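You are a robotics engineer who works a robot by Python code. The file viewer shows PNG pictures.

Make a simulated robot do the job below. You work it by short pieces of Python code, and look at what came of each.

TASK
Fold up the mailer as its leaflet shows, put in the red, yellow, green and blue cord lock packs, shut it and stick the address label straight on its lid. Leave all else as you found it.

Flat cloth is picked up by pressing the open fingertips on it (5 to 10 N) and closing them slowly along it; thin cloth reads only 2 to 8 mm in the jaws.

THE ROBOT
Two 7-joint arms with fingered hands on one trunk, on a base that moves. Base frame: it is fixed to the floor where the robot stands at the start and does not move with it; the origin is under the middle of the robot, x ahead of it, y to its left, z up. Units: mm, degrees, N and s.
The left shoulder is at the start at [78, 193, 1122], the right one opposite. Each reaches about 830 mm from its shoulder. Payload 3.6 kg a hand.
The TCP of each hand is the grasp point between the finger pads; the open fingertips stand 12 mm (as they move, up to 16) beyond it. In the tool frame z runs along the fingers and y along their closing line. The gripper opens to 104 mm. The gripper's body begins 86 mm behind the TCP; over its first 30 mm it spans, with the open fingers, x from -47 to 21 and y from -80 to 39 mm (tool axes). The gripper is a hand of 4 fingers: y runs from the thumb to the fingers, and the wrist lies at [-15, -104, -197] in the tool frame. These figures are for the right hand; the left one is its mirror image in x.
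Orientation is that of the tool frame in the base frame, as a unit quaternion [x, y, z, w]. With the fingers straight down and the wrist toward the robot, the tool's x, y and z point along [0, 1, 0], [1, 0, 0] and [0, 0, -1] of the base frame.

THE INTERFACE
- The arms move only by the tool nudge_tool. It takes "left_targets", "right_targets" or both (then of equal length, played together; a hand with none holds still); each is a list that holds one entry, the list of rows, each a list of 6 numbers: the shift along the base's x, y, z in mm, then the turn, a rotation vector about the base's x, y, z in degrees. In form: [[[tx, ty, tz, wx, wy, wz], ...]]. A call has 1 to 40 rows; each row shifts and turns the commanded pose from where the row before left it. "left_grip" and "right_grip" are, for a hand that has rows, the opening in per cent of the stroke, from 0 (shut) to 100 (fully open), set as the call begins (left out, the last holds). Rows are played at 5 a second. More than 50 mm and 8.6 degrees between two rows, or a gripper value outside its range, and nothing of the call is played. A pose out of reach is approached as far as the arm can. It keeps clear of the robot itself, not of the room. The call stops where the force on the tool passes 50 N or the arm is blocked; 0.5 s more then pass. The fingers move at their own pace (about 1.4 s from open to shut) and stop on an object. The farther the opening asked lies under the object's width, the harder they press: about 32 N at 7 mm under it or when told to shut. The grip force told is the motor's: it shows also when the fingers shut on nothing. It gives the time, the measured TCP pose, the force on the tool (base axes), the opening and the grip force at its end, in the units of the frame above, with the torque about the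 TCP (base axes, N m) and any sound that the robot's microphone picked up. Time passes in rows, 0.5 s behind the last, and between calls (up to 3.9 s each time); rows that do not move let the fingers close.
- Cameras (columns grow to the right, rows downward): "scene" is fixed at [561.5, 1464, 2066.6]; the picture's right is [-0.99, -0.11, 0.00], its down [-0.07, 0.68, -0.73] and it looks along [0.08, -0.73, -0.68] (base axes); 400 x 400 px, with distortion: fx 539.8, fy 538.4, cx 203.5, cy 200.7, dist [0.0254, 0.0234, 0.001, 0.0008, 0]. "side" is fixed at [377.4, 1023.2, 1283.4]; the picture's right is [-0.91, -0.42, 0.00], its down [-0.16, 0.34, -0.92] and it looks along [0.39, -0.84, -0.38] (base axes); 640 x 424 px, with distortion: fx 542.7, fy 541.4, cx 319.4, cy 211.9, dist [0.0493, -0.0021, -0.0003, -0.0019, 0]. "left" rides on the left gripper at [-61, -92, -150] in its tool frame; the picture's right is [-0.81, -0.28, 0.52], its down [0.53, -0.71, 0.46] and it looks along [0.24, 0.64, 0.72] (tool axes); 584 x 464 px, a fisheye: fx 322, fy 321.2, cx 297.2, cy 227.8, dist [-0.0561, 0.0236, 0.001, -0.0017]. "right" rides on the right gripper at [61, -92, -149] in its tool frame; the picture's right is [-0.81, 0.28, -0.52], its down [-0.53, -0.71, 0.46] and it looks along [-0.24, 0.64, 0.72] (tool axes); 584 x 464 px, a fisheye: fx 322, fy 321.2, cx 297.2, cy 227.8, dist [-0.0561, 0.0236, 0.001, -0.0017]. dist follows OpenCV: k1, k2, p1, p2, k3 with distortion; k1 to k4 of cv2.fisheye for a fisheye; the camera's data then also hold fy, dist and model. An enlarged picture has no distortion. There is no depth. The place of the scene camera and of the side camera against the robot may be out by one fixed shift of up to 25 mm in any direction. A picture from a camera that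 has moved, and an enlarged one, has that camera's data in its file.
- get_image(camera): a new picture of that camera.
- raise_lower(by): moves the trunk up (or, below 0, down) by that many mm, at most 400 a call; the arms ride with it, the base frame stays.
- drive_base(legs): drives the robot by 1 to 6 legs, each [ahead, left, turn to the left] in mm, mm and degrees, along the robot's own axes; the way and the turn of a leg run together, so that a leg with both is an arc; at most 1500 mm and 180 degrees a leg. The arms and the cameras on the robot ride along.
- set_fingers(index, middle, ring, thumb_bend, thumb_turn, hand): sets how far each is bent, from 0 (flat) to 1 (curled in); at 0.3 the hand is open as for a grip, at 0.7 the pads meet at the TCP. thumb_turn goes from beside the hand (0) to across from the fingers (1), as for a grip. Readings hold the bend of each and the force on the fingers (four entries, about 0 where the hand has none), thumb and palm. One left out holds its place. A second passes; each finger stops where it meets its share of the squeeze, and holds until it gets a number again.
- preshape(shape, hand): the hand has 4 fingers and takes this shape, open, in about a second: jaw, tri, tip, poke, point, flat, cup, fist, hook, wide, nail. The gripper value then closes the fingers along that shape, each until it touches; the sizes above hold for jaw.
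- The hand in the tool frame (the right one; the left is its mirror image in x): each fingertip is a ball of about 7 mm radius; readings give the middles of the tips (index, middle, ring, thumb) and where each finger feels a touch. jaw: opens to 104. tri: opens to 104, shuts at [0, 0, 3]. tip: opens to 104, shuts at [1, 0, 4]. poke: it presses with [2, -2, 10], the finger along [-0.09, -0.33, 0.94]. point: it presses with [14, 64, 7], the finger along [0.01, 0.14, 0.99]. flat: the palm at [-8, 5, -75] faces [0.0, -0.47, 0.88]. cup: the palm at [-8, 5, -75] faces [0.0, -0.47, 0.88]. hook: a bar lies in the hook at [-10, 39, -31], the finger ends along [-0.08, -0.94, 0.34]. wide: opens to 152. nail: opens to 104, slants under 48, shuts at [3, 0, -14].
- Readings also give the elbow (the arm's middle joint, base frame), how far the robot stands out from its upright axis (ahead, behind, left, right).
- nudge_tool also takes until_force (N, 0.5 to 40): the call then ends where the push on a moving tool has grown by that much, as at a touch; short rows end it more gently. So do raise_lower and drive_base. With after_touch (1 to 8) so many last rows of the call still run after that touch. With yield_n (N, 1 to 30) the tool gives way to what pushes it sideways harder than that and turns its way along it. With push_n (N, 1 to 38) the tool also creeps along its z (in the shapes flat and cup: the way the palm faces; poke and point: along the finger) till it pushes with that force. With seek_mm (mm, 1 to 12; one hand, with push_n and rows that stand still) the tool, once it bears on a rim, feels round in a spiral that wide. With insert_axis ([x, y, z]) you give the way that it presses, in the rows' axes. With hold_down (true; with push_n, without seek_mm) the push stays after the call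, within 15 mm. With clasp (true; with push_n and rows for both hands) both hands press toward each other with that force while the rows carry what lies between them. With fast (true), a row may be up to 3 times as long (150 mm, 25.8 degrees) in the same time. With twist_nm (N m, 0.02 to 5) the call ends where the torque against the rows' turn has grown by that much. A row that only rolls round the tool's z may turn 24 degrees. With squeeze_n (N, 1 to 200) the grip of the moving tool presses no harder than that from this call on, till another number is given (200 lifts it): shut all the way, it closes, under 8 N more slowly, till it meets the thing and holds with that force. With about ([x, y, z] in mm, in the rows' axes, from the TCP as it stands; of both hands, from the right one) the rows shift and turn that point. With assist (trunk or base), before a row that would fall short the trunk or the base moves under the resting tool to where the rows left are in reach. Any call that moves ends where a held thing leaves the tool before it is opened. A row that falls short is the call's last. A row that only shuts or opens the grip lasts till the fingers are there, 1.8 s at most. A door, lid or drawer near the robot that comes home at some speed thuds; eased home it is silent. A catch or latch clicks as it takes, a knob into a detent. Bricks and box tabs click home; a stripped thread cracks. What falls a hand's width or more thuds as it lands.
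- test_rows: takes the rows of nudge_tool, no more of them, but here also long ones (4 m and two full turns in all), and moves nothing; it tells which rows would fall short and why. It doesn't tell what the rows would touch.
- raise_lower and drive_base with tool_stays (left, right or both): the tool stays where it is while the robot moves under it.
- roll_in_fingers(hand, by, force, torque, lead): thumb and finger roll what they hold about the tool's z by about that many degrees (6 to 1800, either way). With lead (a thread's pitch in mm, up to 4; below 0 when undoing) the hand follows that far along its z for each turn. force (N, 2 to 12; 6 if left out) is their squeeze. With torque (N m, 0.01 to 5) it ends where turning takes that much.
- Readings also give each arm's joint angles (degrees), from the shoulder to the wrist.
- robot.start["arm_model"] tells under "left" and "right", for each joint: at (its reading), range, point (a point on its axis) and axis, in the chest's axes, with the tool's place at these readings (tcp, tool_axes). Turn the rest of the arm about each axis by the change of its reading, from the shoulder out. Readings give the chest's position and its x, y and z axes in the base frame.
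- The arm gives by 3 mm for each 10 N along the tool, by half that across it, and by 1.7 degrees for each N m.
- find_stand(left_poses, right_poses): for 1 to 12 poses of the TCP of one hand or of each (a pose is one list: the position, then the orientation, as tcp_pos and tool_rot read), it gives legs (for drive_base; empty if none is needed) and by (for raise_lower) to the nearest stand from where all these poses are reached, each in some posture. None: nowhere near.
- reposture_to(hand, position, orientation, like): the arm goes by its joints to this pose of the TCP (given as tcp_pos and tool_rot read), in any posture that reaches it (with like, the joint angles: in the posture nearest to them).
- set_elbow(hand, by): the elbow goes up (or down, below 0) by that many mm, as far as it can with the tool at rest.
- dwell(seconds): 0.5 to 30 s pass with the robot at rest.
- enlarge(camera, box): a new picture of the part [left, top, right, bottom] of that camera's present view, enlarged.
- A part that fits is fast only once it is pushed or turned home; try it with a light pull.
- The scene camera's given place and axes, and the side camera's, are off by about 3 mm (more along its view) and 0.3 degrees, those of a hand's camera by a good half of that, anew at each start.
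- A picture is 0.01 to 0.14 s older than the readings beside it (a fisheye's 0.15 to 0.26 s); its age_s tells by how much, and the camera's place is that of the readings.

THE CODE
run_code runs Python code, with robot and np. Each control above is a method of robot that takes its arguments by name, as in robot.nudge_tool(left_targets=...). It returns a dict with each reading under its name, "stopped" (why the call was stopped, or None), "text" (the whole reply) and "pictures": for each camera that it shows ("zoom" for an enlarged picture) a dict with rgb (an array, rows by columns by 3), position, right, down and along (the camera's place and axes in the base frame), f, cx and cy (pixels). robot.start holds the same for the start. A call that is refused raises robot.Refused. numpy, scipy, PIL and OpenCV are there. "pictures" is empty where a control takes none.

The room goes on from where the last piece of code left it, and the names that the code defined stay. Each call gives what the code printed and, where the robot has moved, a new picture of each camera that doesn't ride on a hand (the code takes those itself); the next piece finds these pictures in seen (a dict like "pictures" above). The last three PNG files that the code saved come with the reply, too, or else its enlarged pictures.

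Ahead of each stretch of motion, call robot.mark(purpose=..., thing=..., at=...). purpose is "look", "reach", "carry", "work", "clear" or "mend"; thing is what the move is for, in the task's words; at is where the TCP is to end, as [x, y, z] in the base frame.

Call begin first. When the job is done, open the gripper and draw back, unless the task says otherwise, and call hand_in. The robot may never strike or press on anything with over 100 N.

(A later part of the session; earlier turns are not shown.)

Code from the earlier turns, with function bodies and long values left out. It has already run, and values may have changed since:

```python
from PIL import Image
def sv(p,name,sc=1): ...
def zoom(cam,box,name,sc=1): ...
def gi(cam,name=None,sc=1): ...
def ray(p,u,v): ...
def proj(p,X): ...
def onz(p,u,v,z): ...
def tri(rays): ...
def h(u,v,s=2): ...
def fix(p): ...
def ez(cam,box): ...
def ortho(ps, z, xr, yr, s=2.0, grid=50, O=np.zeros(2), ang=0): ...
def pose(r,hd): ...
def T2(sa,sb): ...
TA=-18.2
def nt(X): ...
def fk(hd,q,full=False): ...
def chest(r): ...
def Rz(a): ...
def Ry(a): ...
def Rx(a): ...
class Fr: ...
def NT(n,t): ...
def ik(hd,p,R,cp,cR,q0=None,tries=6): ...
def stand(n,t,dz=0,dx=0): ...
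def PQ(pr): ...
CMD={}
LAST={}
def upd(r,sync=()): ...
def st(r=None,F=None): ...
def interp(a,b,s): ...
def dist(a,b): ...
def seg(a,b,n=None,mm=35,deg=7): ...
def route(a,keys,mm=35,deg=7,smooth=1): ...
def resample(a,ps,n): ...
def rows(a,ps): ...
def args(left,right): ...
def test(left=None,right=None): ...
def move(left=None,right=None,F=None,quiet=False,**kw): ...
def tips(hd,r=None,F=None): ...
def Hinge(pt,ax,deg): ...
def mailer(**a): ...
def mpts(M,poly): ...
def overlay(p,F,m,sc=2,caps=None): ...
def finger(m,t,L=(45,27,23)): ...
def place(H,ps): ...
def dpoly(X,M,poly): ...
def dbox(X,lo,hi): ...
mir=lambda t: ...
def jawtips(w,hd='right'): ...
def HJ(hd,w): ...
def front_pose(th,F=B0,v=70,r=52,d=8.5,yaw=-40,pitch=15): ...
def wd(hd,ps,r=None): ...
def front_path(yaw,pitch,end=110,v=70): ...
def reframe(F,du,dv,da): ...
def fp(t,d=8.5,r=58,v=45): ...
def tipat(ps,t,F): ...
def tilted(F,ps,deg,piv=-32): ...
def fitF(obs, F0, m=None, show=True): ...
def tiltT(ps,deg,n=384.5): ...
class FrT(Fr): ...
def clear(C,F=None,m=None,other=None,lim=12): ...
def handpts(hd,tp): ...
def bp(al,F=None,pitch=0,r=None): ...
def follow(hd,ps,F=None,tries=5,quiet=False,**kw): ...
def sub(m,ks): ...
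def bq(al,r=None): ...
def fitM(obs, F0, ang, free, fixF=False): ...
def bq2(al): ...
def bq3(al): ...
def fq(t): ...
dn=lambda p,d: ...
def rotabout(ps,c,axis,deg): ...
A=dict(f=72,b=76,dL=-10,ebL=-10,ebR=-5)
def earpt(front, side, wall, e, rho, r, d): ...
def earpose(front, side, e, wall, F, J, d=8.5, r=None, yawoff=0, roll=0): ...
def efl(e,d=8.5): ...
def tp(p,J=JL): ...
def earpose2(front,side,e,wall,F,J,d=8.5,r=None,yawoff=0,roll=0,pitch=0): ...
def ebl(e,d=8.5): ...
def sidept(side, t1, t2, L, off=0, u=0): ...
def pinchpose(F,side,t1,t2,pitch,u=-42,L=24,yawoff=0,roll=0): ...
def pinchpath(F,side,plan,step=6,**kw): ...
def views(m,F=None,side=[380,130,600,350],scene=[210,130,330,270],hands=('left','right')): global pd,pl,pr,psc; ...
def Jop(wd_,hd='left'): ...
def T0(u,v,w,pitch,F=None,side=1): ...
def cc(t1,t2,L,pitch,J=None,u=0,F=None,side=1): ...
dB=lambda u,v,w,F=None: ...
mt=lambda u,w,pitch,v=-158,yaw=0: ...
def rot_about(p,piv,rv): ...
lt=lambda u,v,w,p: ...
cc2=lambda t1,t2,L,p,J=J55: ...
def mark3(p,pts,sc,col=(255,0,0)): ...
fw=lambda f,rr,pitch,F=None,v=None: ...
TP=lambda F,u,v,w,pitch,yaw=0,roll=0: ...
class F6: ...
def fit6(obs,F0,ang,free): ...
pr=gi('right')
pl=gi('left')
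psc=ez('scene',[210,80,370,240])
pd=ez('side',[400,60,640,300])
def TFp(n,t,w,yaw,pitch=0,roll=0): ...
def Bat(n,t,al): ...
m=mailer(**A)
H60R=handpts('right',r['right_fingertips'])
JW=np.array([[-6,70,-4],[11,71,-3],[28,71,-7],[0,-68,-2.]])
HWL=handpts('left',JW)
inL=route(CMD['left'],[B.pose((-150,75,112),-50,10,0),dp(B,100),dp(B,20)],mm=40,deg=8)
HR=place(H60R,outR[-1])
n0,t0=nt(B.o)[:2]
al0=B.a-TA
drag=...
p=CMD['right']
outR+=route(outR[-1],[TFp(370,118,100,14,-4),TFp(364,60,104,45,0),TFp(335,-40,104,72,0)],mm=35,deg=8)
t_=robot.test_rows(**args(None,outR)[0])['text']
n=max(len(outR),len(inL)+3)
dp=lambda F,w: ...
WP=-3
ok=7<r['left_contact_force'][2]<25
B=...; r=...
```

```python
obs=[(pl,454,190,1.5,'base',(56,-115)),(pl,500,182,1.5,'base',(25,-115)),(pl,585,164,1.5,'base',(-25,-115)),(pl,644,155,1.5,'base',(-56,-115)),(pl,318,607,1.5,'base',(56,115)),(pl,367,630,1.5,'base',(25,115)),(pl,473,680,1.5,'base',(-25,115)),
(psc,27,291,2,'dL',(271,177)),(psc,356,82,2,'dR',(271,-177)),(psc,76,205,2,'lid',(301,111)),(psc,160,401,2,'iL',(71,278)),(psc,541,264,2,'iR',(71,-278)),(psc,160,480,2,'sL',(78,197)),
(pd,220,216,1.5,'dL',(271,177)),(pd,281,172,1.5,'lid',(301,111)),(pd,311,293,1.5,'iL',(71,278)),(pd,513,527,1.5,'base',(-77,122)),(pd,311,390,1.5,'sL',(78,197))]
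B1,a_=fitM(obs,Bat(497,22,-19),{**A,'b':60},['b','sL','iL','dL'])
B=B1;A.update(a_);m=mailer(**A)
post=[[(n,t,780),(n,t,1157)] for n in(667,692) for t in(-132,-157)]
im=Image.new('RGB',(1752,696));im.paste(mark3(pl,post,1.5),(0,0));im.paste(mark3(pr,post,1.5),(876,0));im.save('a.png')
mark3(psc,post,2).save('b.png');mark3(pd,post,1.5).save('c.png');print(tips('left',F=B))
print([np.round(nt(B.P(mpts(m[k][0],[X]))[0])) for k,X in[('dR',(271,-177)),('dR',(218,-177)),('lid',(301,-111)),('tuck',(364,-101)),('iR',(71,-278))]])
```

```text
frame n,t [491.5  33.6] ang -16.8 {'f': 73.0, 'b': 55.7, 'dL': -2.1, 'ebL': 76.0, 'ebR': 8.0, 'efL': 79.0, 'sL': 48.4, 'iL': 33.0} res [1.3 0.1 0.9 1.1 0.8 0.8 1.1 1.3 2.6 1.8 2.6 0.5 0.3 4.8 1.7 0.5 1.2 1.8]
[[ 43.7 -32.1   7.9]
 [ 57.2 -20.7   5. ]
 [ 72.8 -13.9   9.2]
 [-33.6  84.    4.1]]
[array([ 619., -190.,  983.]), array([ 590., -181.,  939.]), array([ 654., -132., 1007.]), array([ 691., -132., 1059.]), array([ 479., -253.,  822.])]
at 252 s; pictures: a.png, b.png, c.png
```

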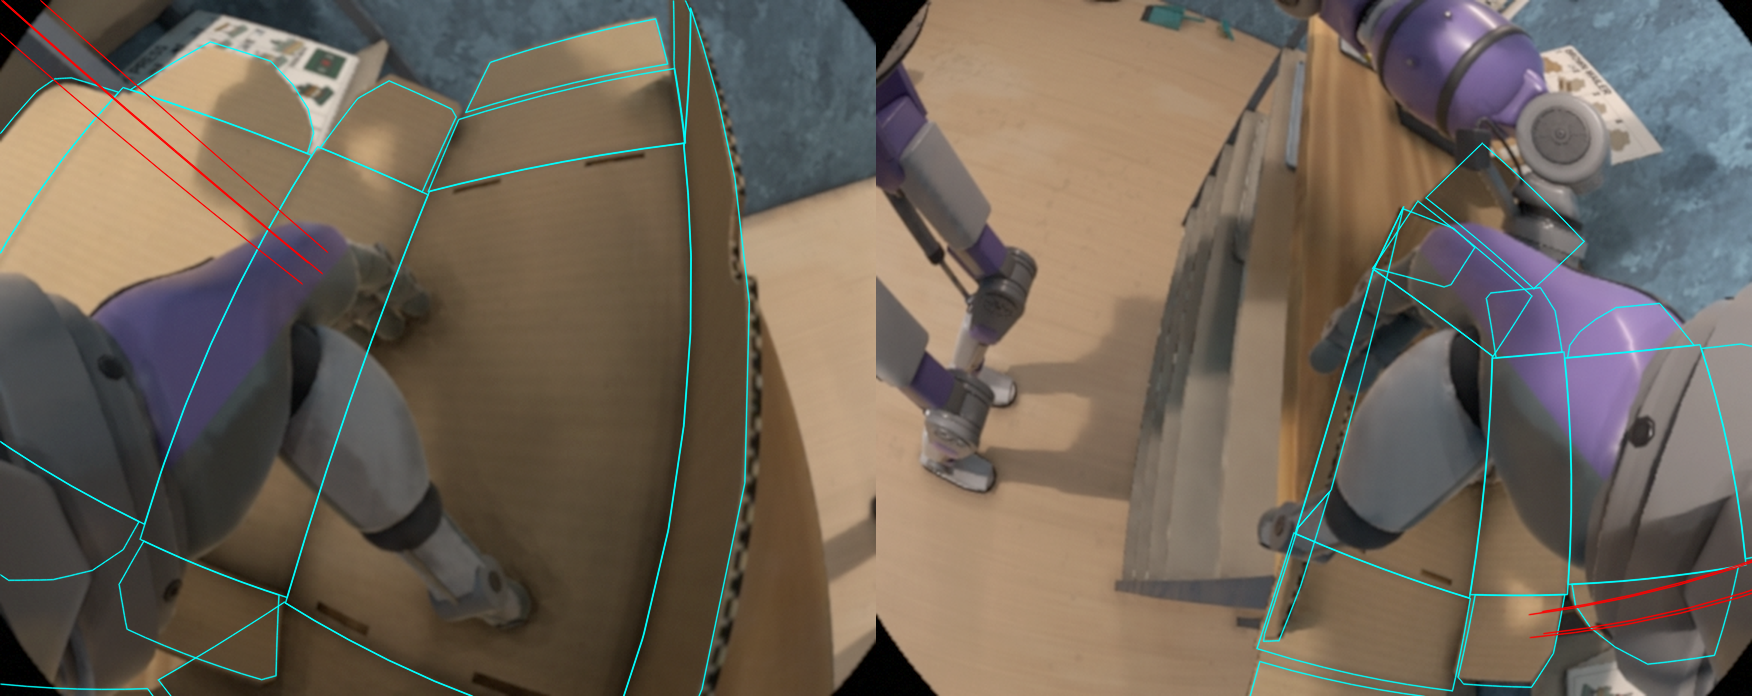

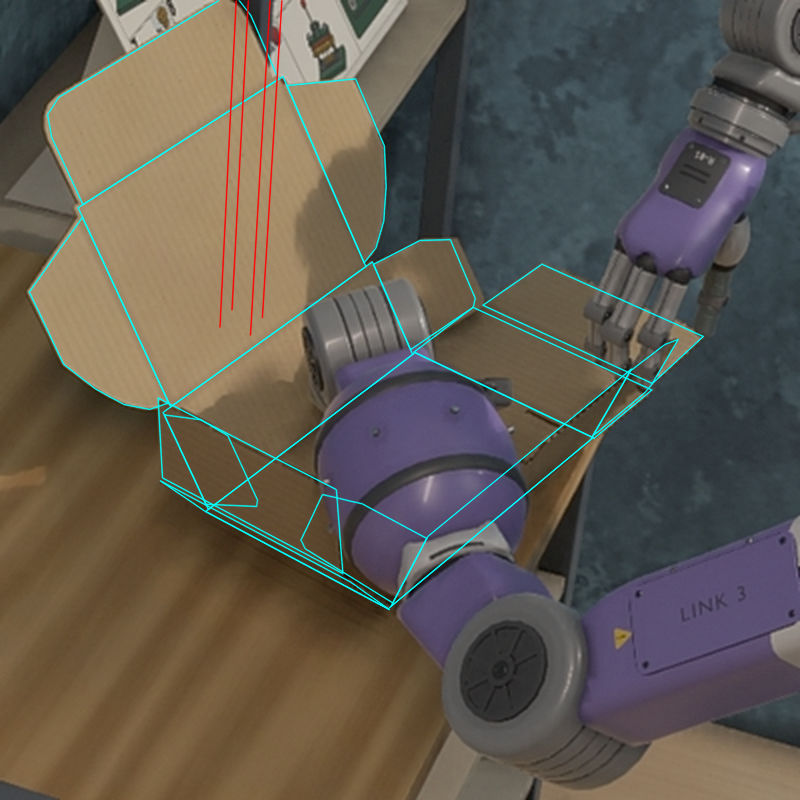

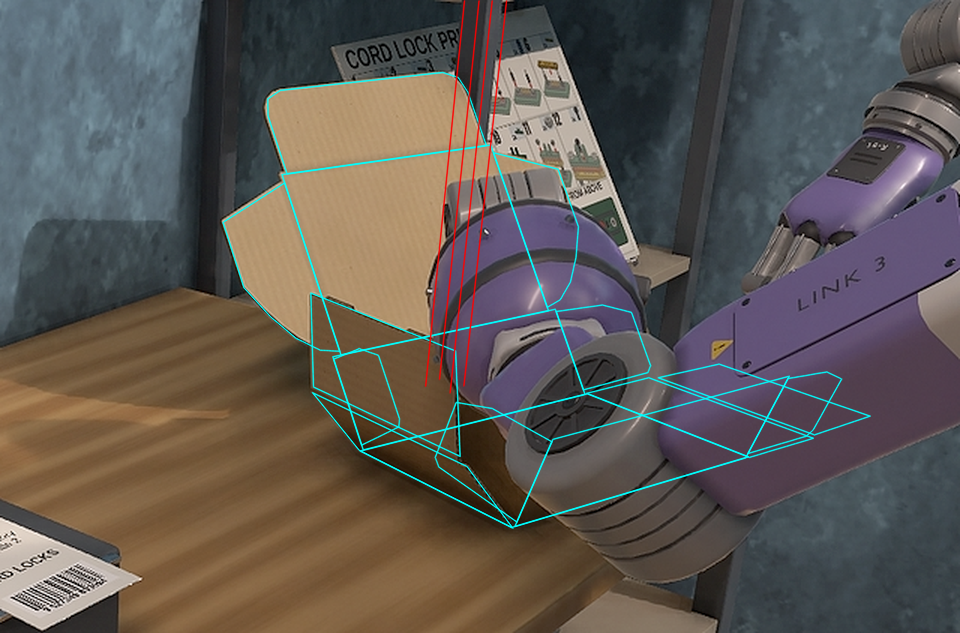

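```python
dp=lambda F,w:F.pose((2,36,w),-72,2.2,0)
p=CMD['left'];up=(p[0]+np.array([0,0,13]),p[1])
ps=route(p,[up,dp(B,10),dp(B,2),dp(B,WP)],mm=15,deg=6,smooth=0)
robot.mark(purpose='mend',thing='mailer',at=list(map(float,dp(Bat(485,22,0),WP)[0])))
r=move(left=ps,F=B);print(tips('left',F=B))
n0,t0=nt(B.o)[:2];al0=B.a-TA
if 7<r['left_contact_force'][2]<25:
    ks_=np.linspace(0,1,8)[1:];ks_=0.5*ks_+0.5*(1-np.cos(np.pi*ks_))/2
    Fs=[Bat(n0+(486-n0)*k,t0+(22-t0)*k,al0+(2-al0)*k) for k in ks_]
    r=follow('left',[dp(F,WP) for F in Fs],F=Fs[-1]);B=Fs[-1];print(tips('left',F=B))
A['b']=60;m=mailer(**A)
views(m,side=[380,60,600,280],scene=[200,70,340,220])
```

```text
["left joints allow a turn about the tool's z of: [50.0, -140.0]"]
stopped: None | t 253.6 | sound None
left pos [ 2.6 36.2  2.4] err [ 0.6 -0.2  5.4] rot err [ 0.6 -0.4 -0.1] F [ 0.1 -0.3 11. ] w 124.6 wide
    q [74.8, 7.4, -54.7, 72.1, 67.8, -69.5, -43.9] ff [0.0, 2.3, 0.0, 0.0, 9.7, 0.0]
right pos [-129.3 -116.6  102.9] err [-1.1 -0.2 -1.1] rot err [-0.1 -0.2 -0.5] F [ 1.  -0.3  0.5] w 63.9 jaw
    q [76.1, 86.6, -64.8, 134.0, 97.2, -48.1, -32.4] ff [0.0, 0.0, 0.0, 0.1, 0.1, 0.0]
[[ 17.7 -31.2   8.1]
 [ 34.7 -26.6   6. ]
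 [ 50.4 -22.1   9.9]
 [-19.4 103.6   5.9]]
stopped: None | t 255.4 | sound None
left pos [ 3.9 35.3  3.1] err [ 1.6 -1.2  6.1] rot err [ 0.5 -0.4 -1. ] F [ 4.1  1.2 12.2] w 124.3 wide
    q [69.4, 10.2, -56.4, 85.9, 51.4, -65.4, -16.4] ff [0.1, 0.1, 0.0, 0.1, 11.8, 0.0]
right pos [-153.1  -57.3  101.8] err [-0.1 -0.6 -2.2] rot err [-0.1 -0.2 -0.5] F [-0.1  0.1 -0.2] w 63.9 jaw
    q [76.0, 86.6, -64.8, 134.0, 97.1, -48.0, -32.4] ff [0.0, 0.1, 0.0, 0.1, 0.0, 0.1]
[[ 17.9 -32.3   9.1]
 [ 34.2 -26.8   7.6]
 [ 50.7 -23.7  11. ]
 [-16.4 102.    4.9]]
at 255 s; pictures: scene, side, a.png, b.png, c.png
```

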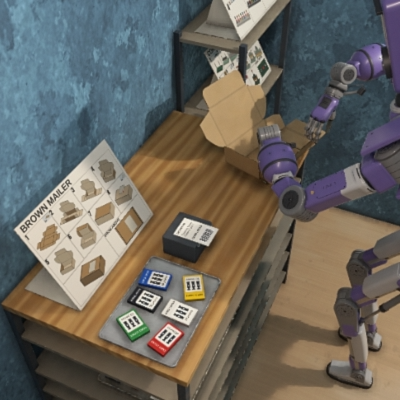

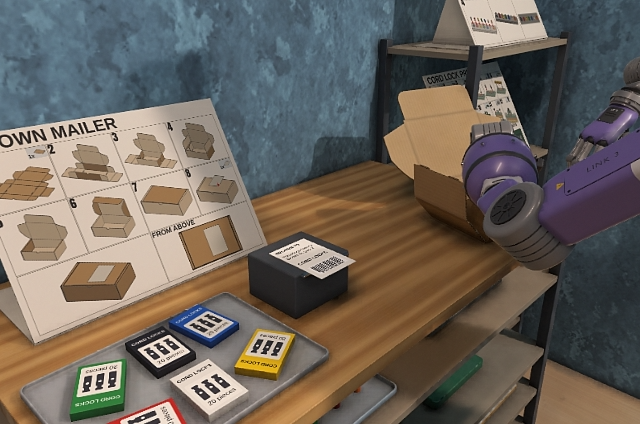

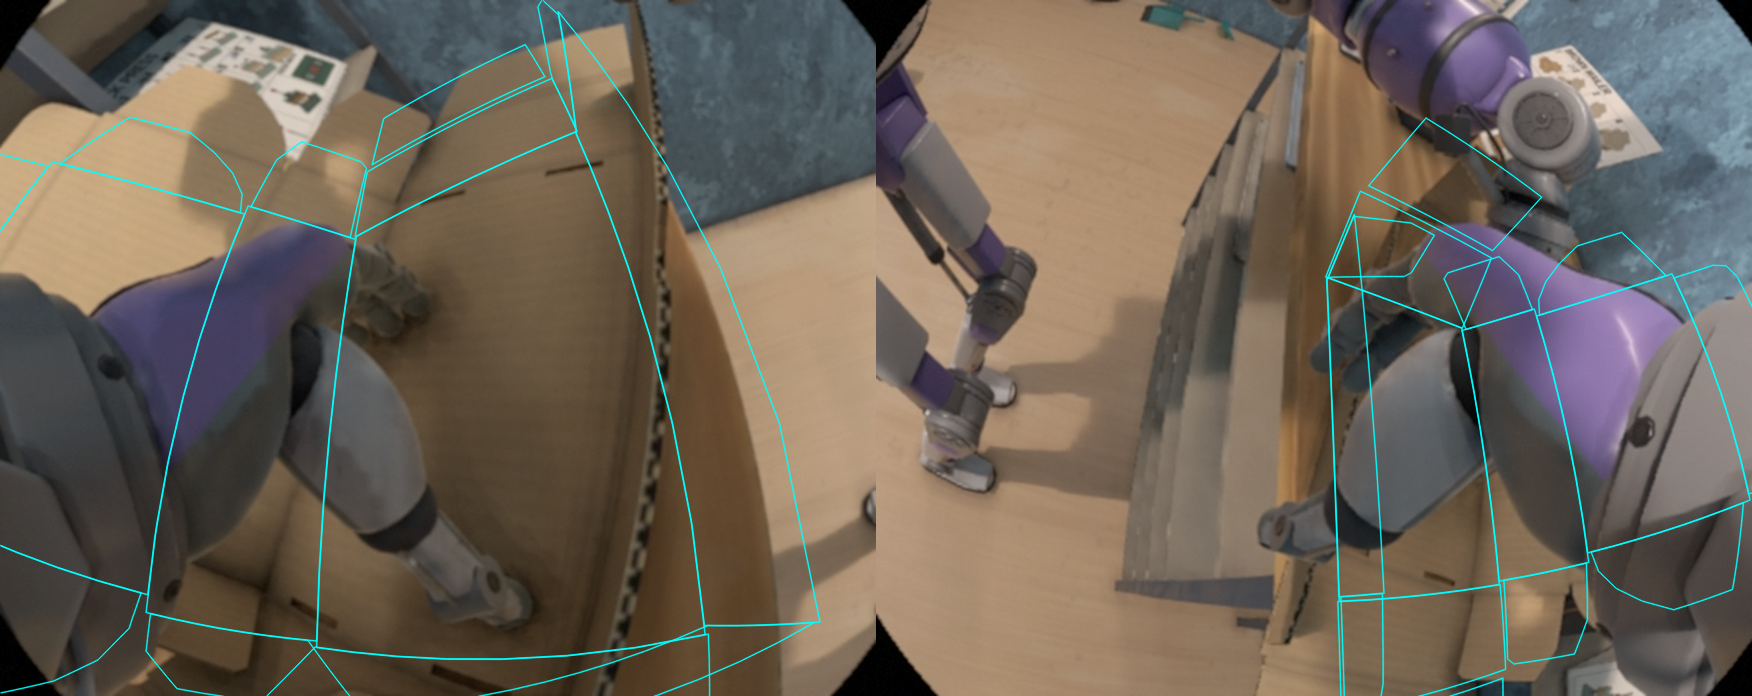

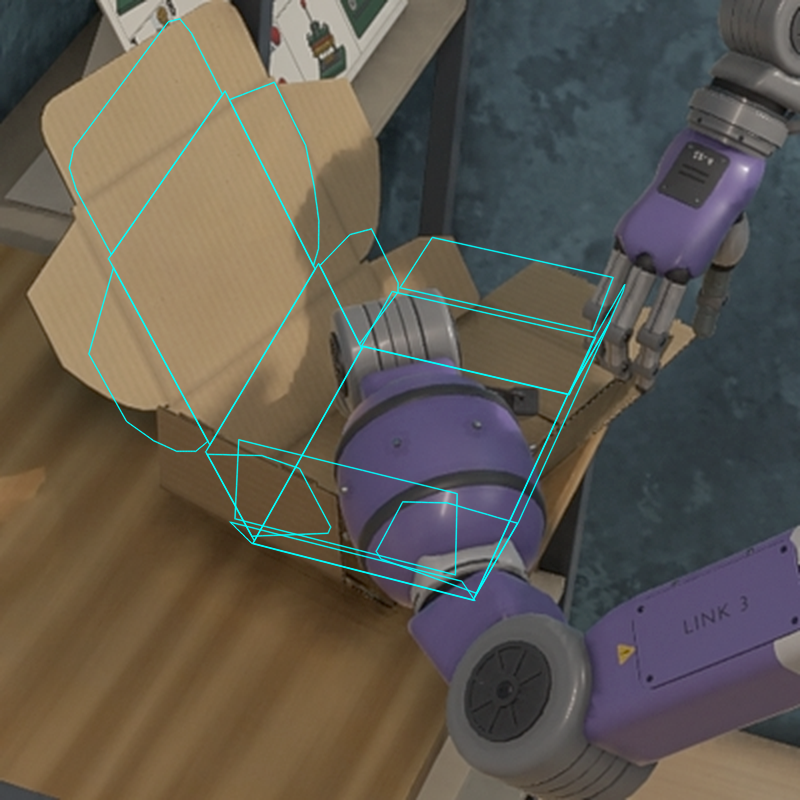

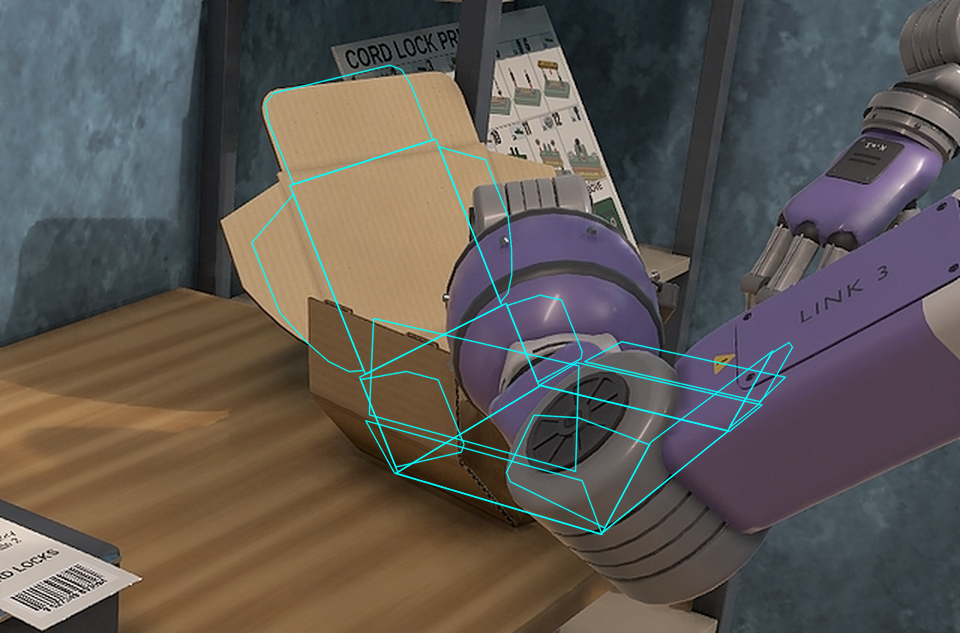

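```python
obs=[(pl,419,202,1.5,'base',(56,-115)),(pl,465,192,1.5,'base',(25,-115)),(pl,546,173,1.5,'base',(-25,-115)),(pl,602,163,1.5,'base',(-56,-115)),(pl,291,602,1.5,'base',(56,115)),(pl,336,624,1.5,'base',(25,115)),(pl,434,668,1.5,'base',(-25,115)),
(psc,27,294,2,'dL',(271,177)),(psc,349,79,2,'dR',(271,-177)),(psc,75,207,2,'lid',(301,111)),(psc,159,405,2,'iL',(71,278)),(psc,535,263,2,'iR',(71,-278)),
(pd,220,217,1.5,'dL',(271,177)),(pd,309,297,1.5,'iL',(71,278)),(pd,514,527,1.5,'base',(-77,122))]
B1,a_=fitM(obs,Bat(492,34,-16),{**A,'b':56},['b','sL','iL','dL'])
B=B1;A.update(a_);m=mailer(**A);print(tips('left',F=B));print('post corner',B.inv(np.r_[NT(667,-132),824]))
dp=lambda F,w:F.pose((-2,34,w),-66,0.6,0)
print(tp(dp(B,0),np.array(LAST['r']['left_fingertips'])))
n0,t0=nt(B.o)[:2];al0=B.a-TA
ks_=np.linspace(0,1,11)[1:];ks_=0.5*ks_+0.5*(1-np.cos(np.pi*ks_))/2
Fs=[Bat(n0+(565-n0)*k,t0+(22-t0)*k,al0+(1-al0)*k) for k in ks_]
for F in Fs:print(np.round(F.inv(np.r_[NT(667,-132),824])),wd('left',[dp(F,WP)]))
```

```text
frame n,t [492.1  30.9] ang -16.0 {'f': 73.0, 'b': 55.2, 'dL': -1.7, 'ebL': 76.0, 'ebR': 8.0, 'efL': 79.0, 'sL': 44.9, 'iL': 36.7} res [2.7 1.4 2.1 1.8 0.8 0.4 1.7 1.3 1.2 1.1 1.1 2.2 4.8 0.7 1.2]
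[[ 23.6 -35.5   9.1]
 [ 37.4 -25.1   7.6]
 [ 52.1 -17.1  11. ]
 [-50.4  81.7   4.9]]
post corner [ 213.  -108.5    0.2]
[[20.0, -31.0, 5.0], [52.0, -19.0, 6.0], [-30.0, 98.0, 3.0]]
[ 206. -113.    0.] [509]
[ 197. -119.    0.] [512]
[ 186. -126.    0.] [515]
[ 172. -133.    0.] [518]
[ 158. -139.    0.] [522]
[ 143. -145.    0.] [527]
[ 129. -149.    0.] [531]
[ 117. -152.    0.] [534]
[ 107. -154.    0.] [537]
[  99. -156.    0.] [539]
at 255 s; pictures: none, as the robot has not moved
```

```python
p=CMD['left'];up=(p[0]+np.array([0,0,11]),p[1])
ps=route(p,[up,dp(B,8),dp(B,1),dp(B,WP)],mm=15,deg=6,smooth=0)
robot.mark(purpose='carry',thing='mailer',at=list(map(float,dp(Fs[-1],WP)[0])))
r=move(left=ps,F=B)
if 7<r['left_contact_force'][2]<25 and sum(r['left_finger forces'][:3])>5:
    r=follow('left',[dp(F,WP) for F in Fs],F=Fs[-1]);B=Fs[-1];print(tips('left',F=B));A['b']=83
m=mailer(**A)
views(m,side=[380,60,600,280],scene=[200,70,340,220])
```

```text
["left joints allow a turn about the tool's z of: [50.0, -120.0]"]
stopped: None | t 256.8 | sound None
left pos [-1.4 32.5  2.2] err [-0.4 -1.6  5.2] rot err [-0.6  0.2 -0.4] F [-0.1  0.5 11.2] w 124.7 wide
    q [73.3, 8.7, -55.9, 76.9, 63.1, -67.1, -33.9] ff [0.0, 4.7, 0.0, 0.0, 6.1, 0.1]
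right pos [-131.7 -111.9  102.2] err [-0.4 -0.4 -1.8] rot err [-0.1 -0.2 -0.5] F [ 0.4  0.4 -0.3] w 63.9 jaw
    q [76.0, 86.6, -64.8, 134.0, 97.1, -48.0, -32.4] ff [0.1, 0.1, 0.1, 0.0, 0.1, 0.0]
at 257 s; pictures: scene, side, a.png, b.png, c.png
```

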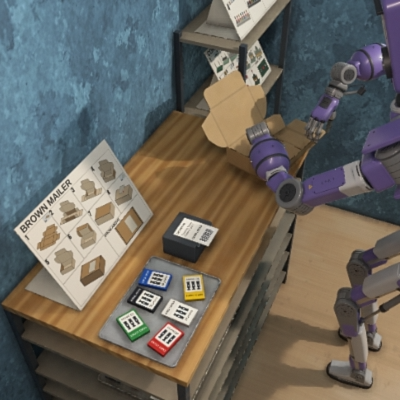

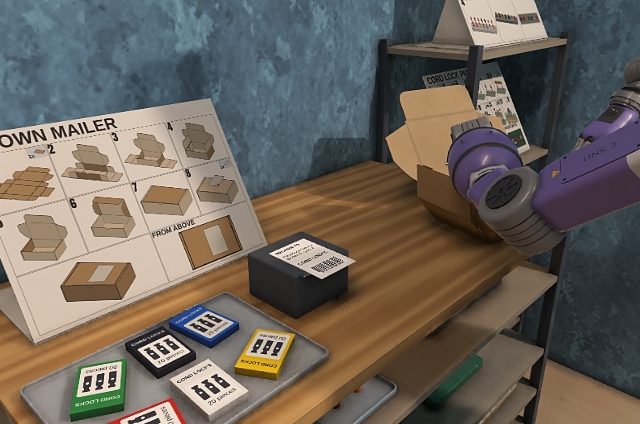

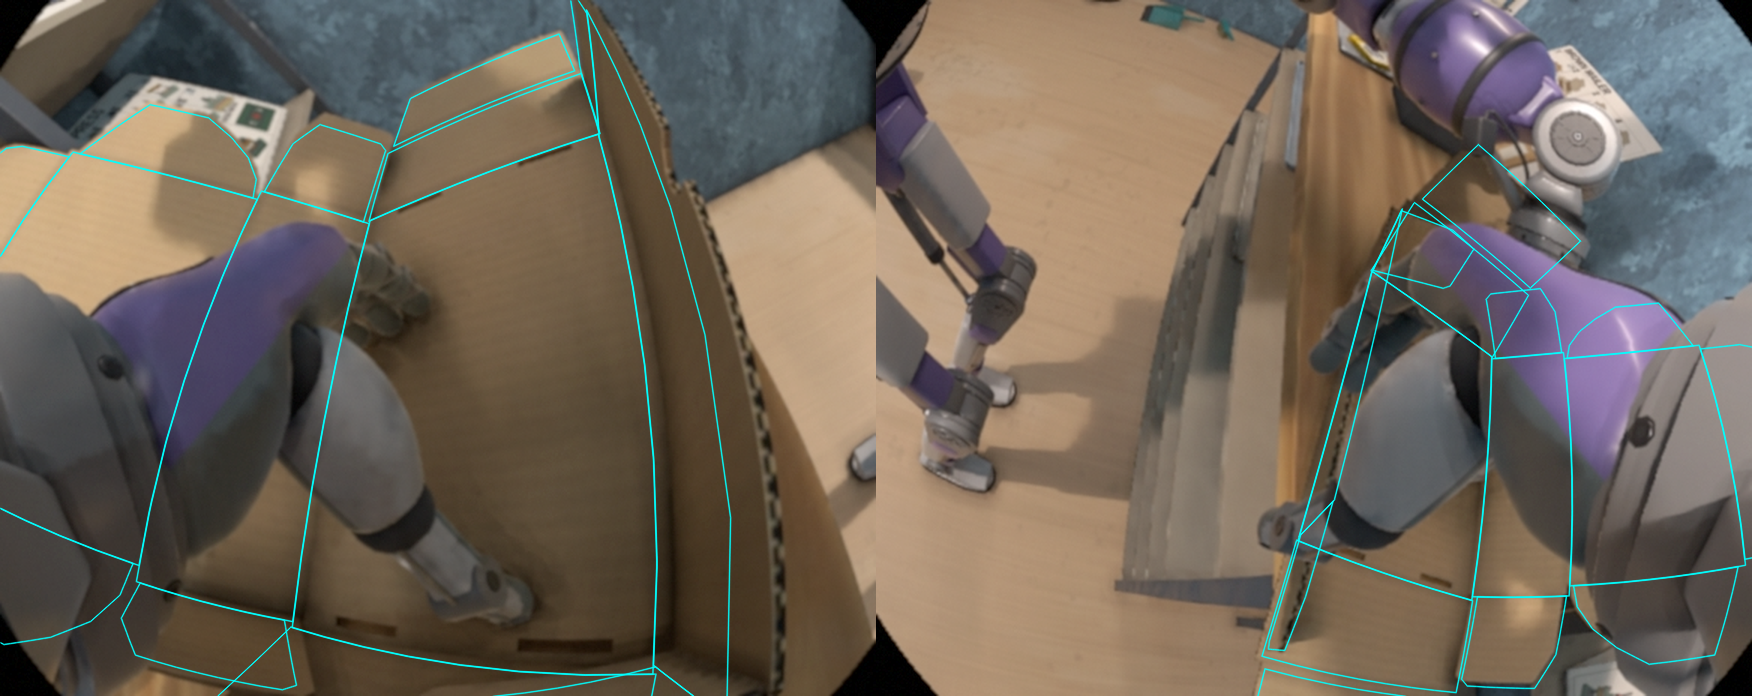

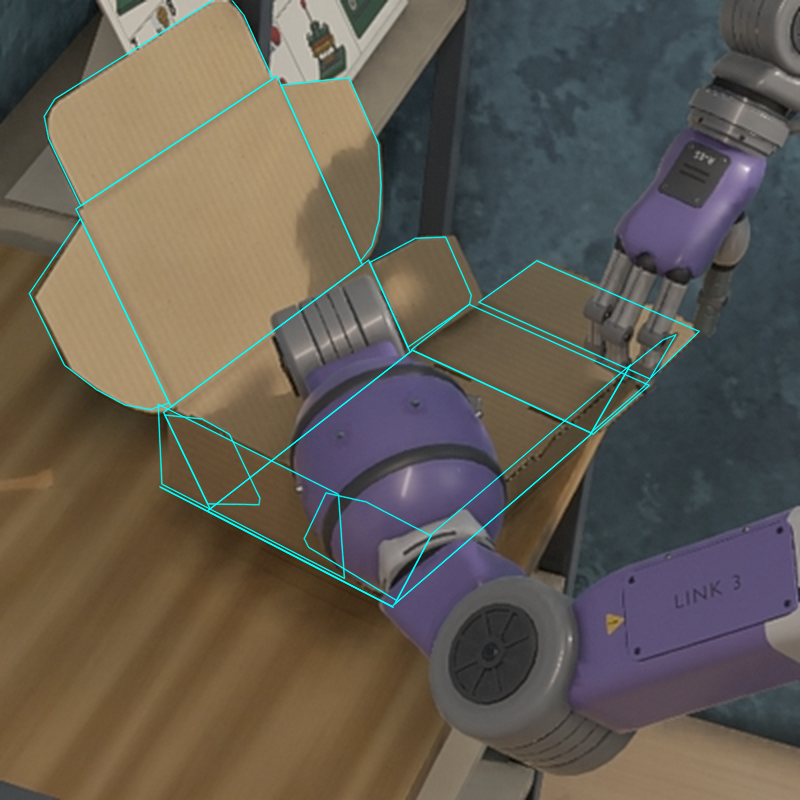

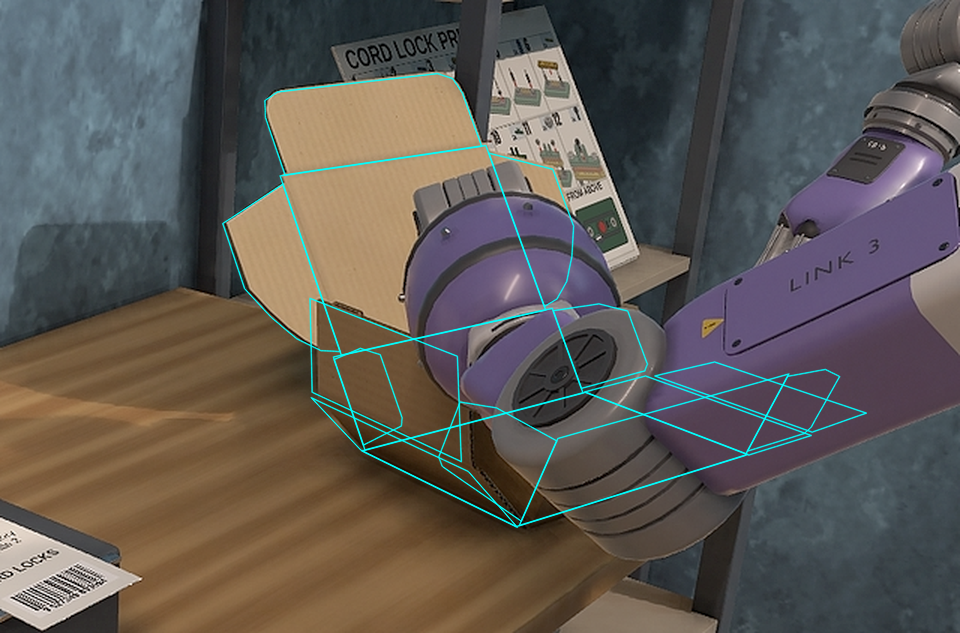

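```python
dp=lambda F,w:F.pose((-2,34,w),-66,-0.1,0)
Fs=[B]+[Bat(n0+(568-n0)*k,t0+(22-t0)*k,al0+(1-al0)*k) for k in ks_]
r=follow('left',[dp(F,WP) for F in Fs],F=Fs[-1]);B=Fs[-1];print(tips('left',F=B));A['b']=83
m=mailer(**A)
views(m,side=[380,60,600,280],scene=[200,70,340,220])
```

```text
stopped: None | t 259.5 | sound None
left pos [-4.5 33.2  4.1] err [-2.6 -0.1  7.1] rot err [-1.2 -0.1 -0.8] F [-3.9 -1.2  9.3] w 124.0 wide
    q [77.0, 2.7, -53.9, 63.9, 54.9, -61.0, -23.4] ff [0.0, 4.6, 5.2, 0.0, 2.2, 0.1]
right pos [-235.   -56.9  103.1] err [-0.6  1.2 -0.9] rot err [-0.1 -0.2 -0.5] F [0.2 0.7 0.4] w 63.9 jaw
    q [76.0, 86.6, -64.8, 134.0, 97.1, -48.0, -32.4] ff [0.0, 0.0, 0.0, 0.0, 0.0, 0.0]
[[ 16.8 -32.6   9.5]
 [ 34.3 -27.1   7.6]
 [ 46.4 -20.6  10.6]
 [-32.1  98.1   6.8]]
at 259 s; pictures: scene, side, a.png, b.png, c.png
```

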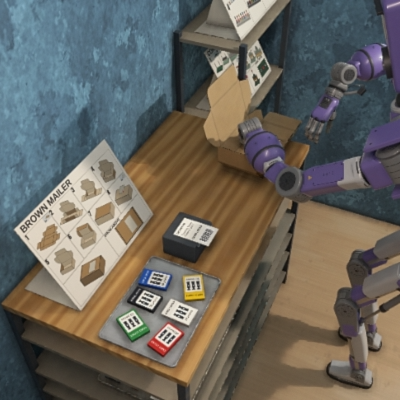

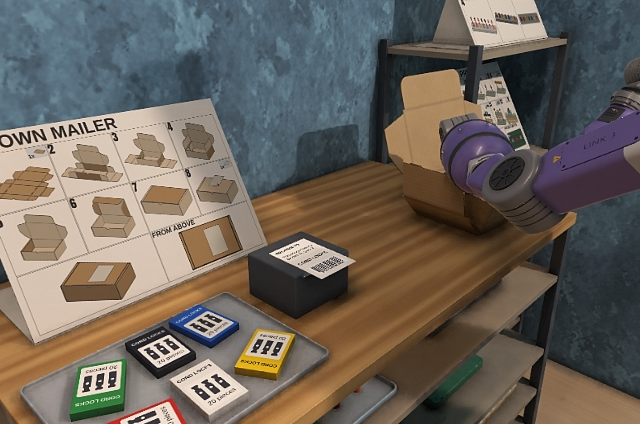

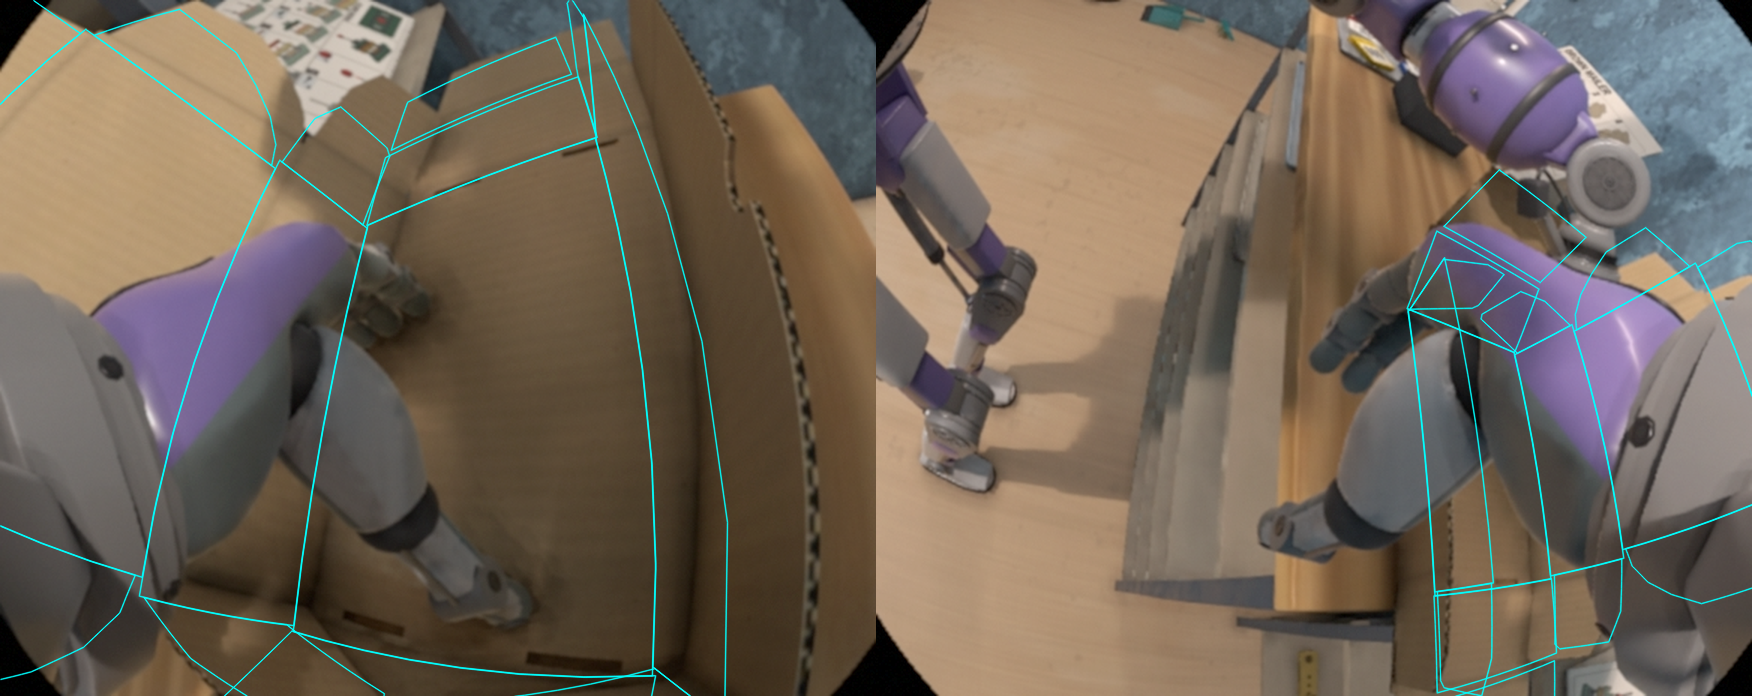

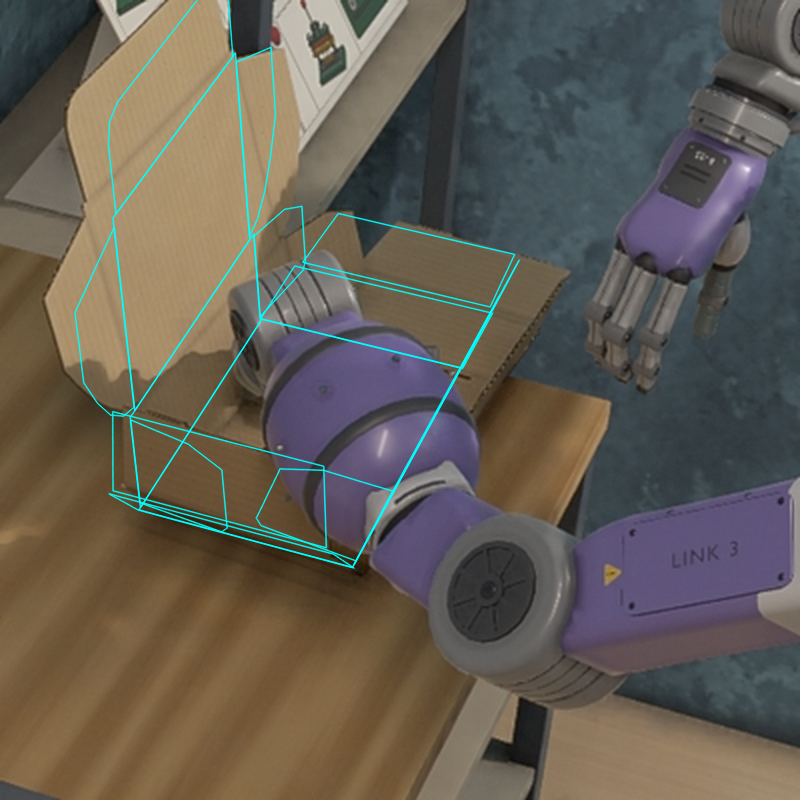

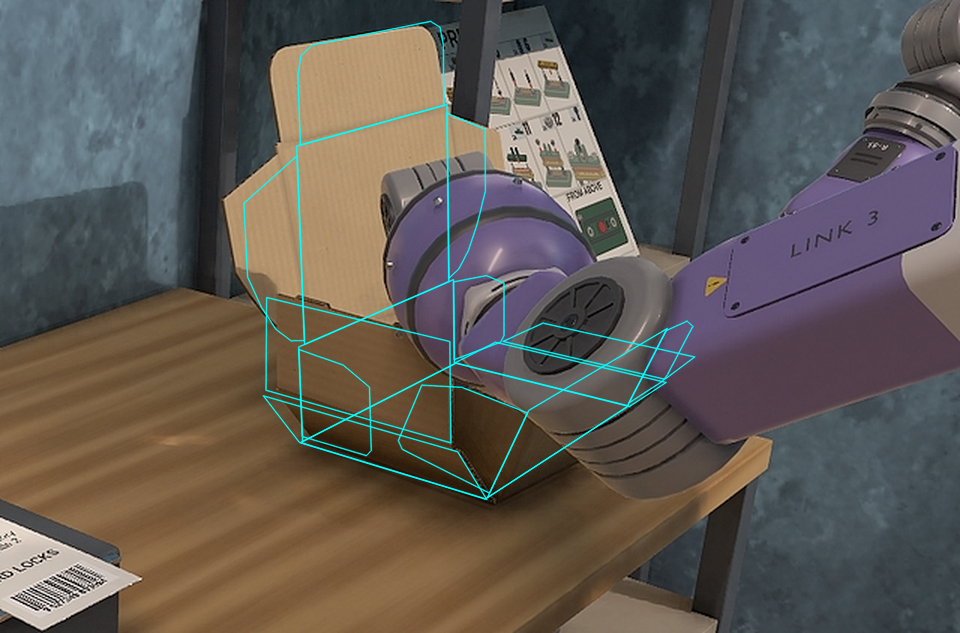

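```python
obs=[(pl,436,194,1.5,'base',(56,-115)),(pl,478,181,1.5,'base',(25,-115)),(pl,562,155,1.5,'base',(-25,-115)),(pl,617,142,1.5,'base',(-56,-115)),(pl,344,616,1.5,'base',(56,115)),(pl,404,631,1.5,'base',(25,115)),(pl,527,659,1.5,'base',(-25,115)),(pl,621,667,1.5,'base',(-56,115)),
(psc,44,297,2,'dL',(271,177)),(psc,83,205,2,'lid',(301,111)),(psc,404,222,2,'iR',(71,-278)),(psc,570,272,2,'iR',(-71,-278)),
(pd,222,200,1.5,'dL',(271,177)),(pd,275,143,1.5,'lid',(301,111)),(pd,280,294,1.5,'iL',(71,278)),(pd,492,503,1.5,'base',(-77,122)),(pd,277,391,1.5,'sL',(78,197))]
B1,a_=fitM(obs,Bat(555,22,-5),{**A,'b':72},['b','sL','iL','dL'])
B=B1;A.update(a_);m=mailer(**A);print(tips('left',F=B));print('post corner',B.inv(np.r_[NT(667,-132),824]))
im=Image.new('RGB',(1752,696));im.paste(mark3(pl,post,1.5),(0,0));im.paste(mark3(pr,post,1.5),(876,0));im.save('a.png')
mark3(psc,post,2).save('b.png');mark3(pd,post,1.5).save('c.png')
print([np.round(nt(B.P(mpts(m[k][0],[X]))[0])) for k,X in[('dR',(271,-177)),('dR',(283,-144)),('lid',(301,-111)),('tuck',(364,-101)),('iR',(71,-278))]])
```

```text
frame n,t [547.  20.] ang -4.6 {'f': 73.0, 'b': 73.0, 'dL': -1.3, 'ebL': 76.0, 'ebR': 8.0, 'efL': 79.0, 'sL': 46.0, 'iL': 36.5} res [1.  2.  1.3 0.7 1.5 0.6 1.5 1.6 1.  0.8 2.9 2.1 2.  3.9 1.  1.  0.5]
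[[ 40.7 -27.1   9.5]
 [ 57.5 -20.    7.6]
 [ 68.9 -12.3  10.6]
 [-20.8  98.2   6.8]]
post corner [ 131.8 -141.9    0.2]
[array([ 666., -167., 1008.]), array([ 672., -135., 1019.]), array([ 680., -102., 1036.]), array([ 700.,  -94., 1097.]), array([ 595., -263.,  822.])]
at 259 s; pictures: a.png, b.png, c.png
```

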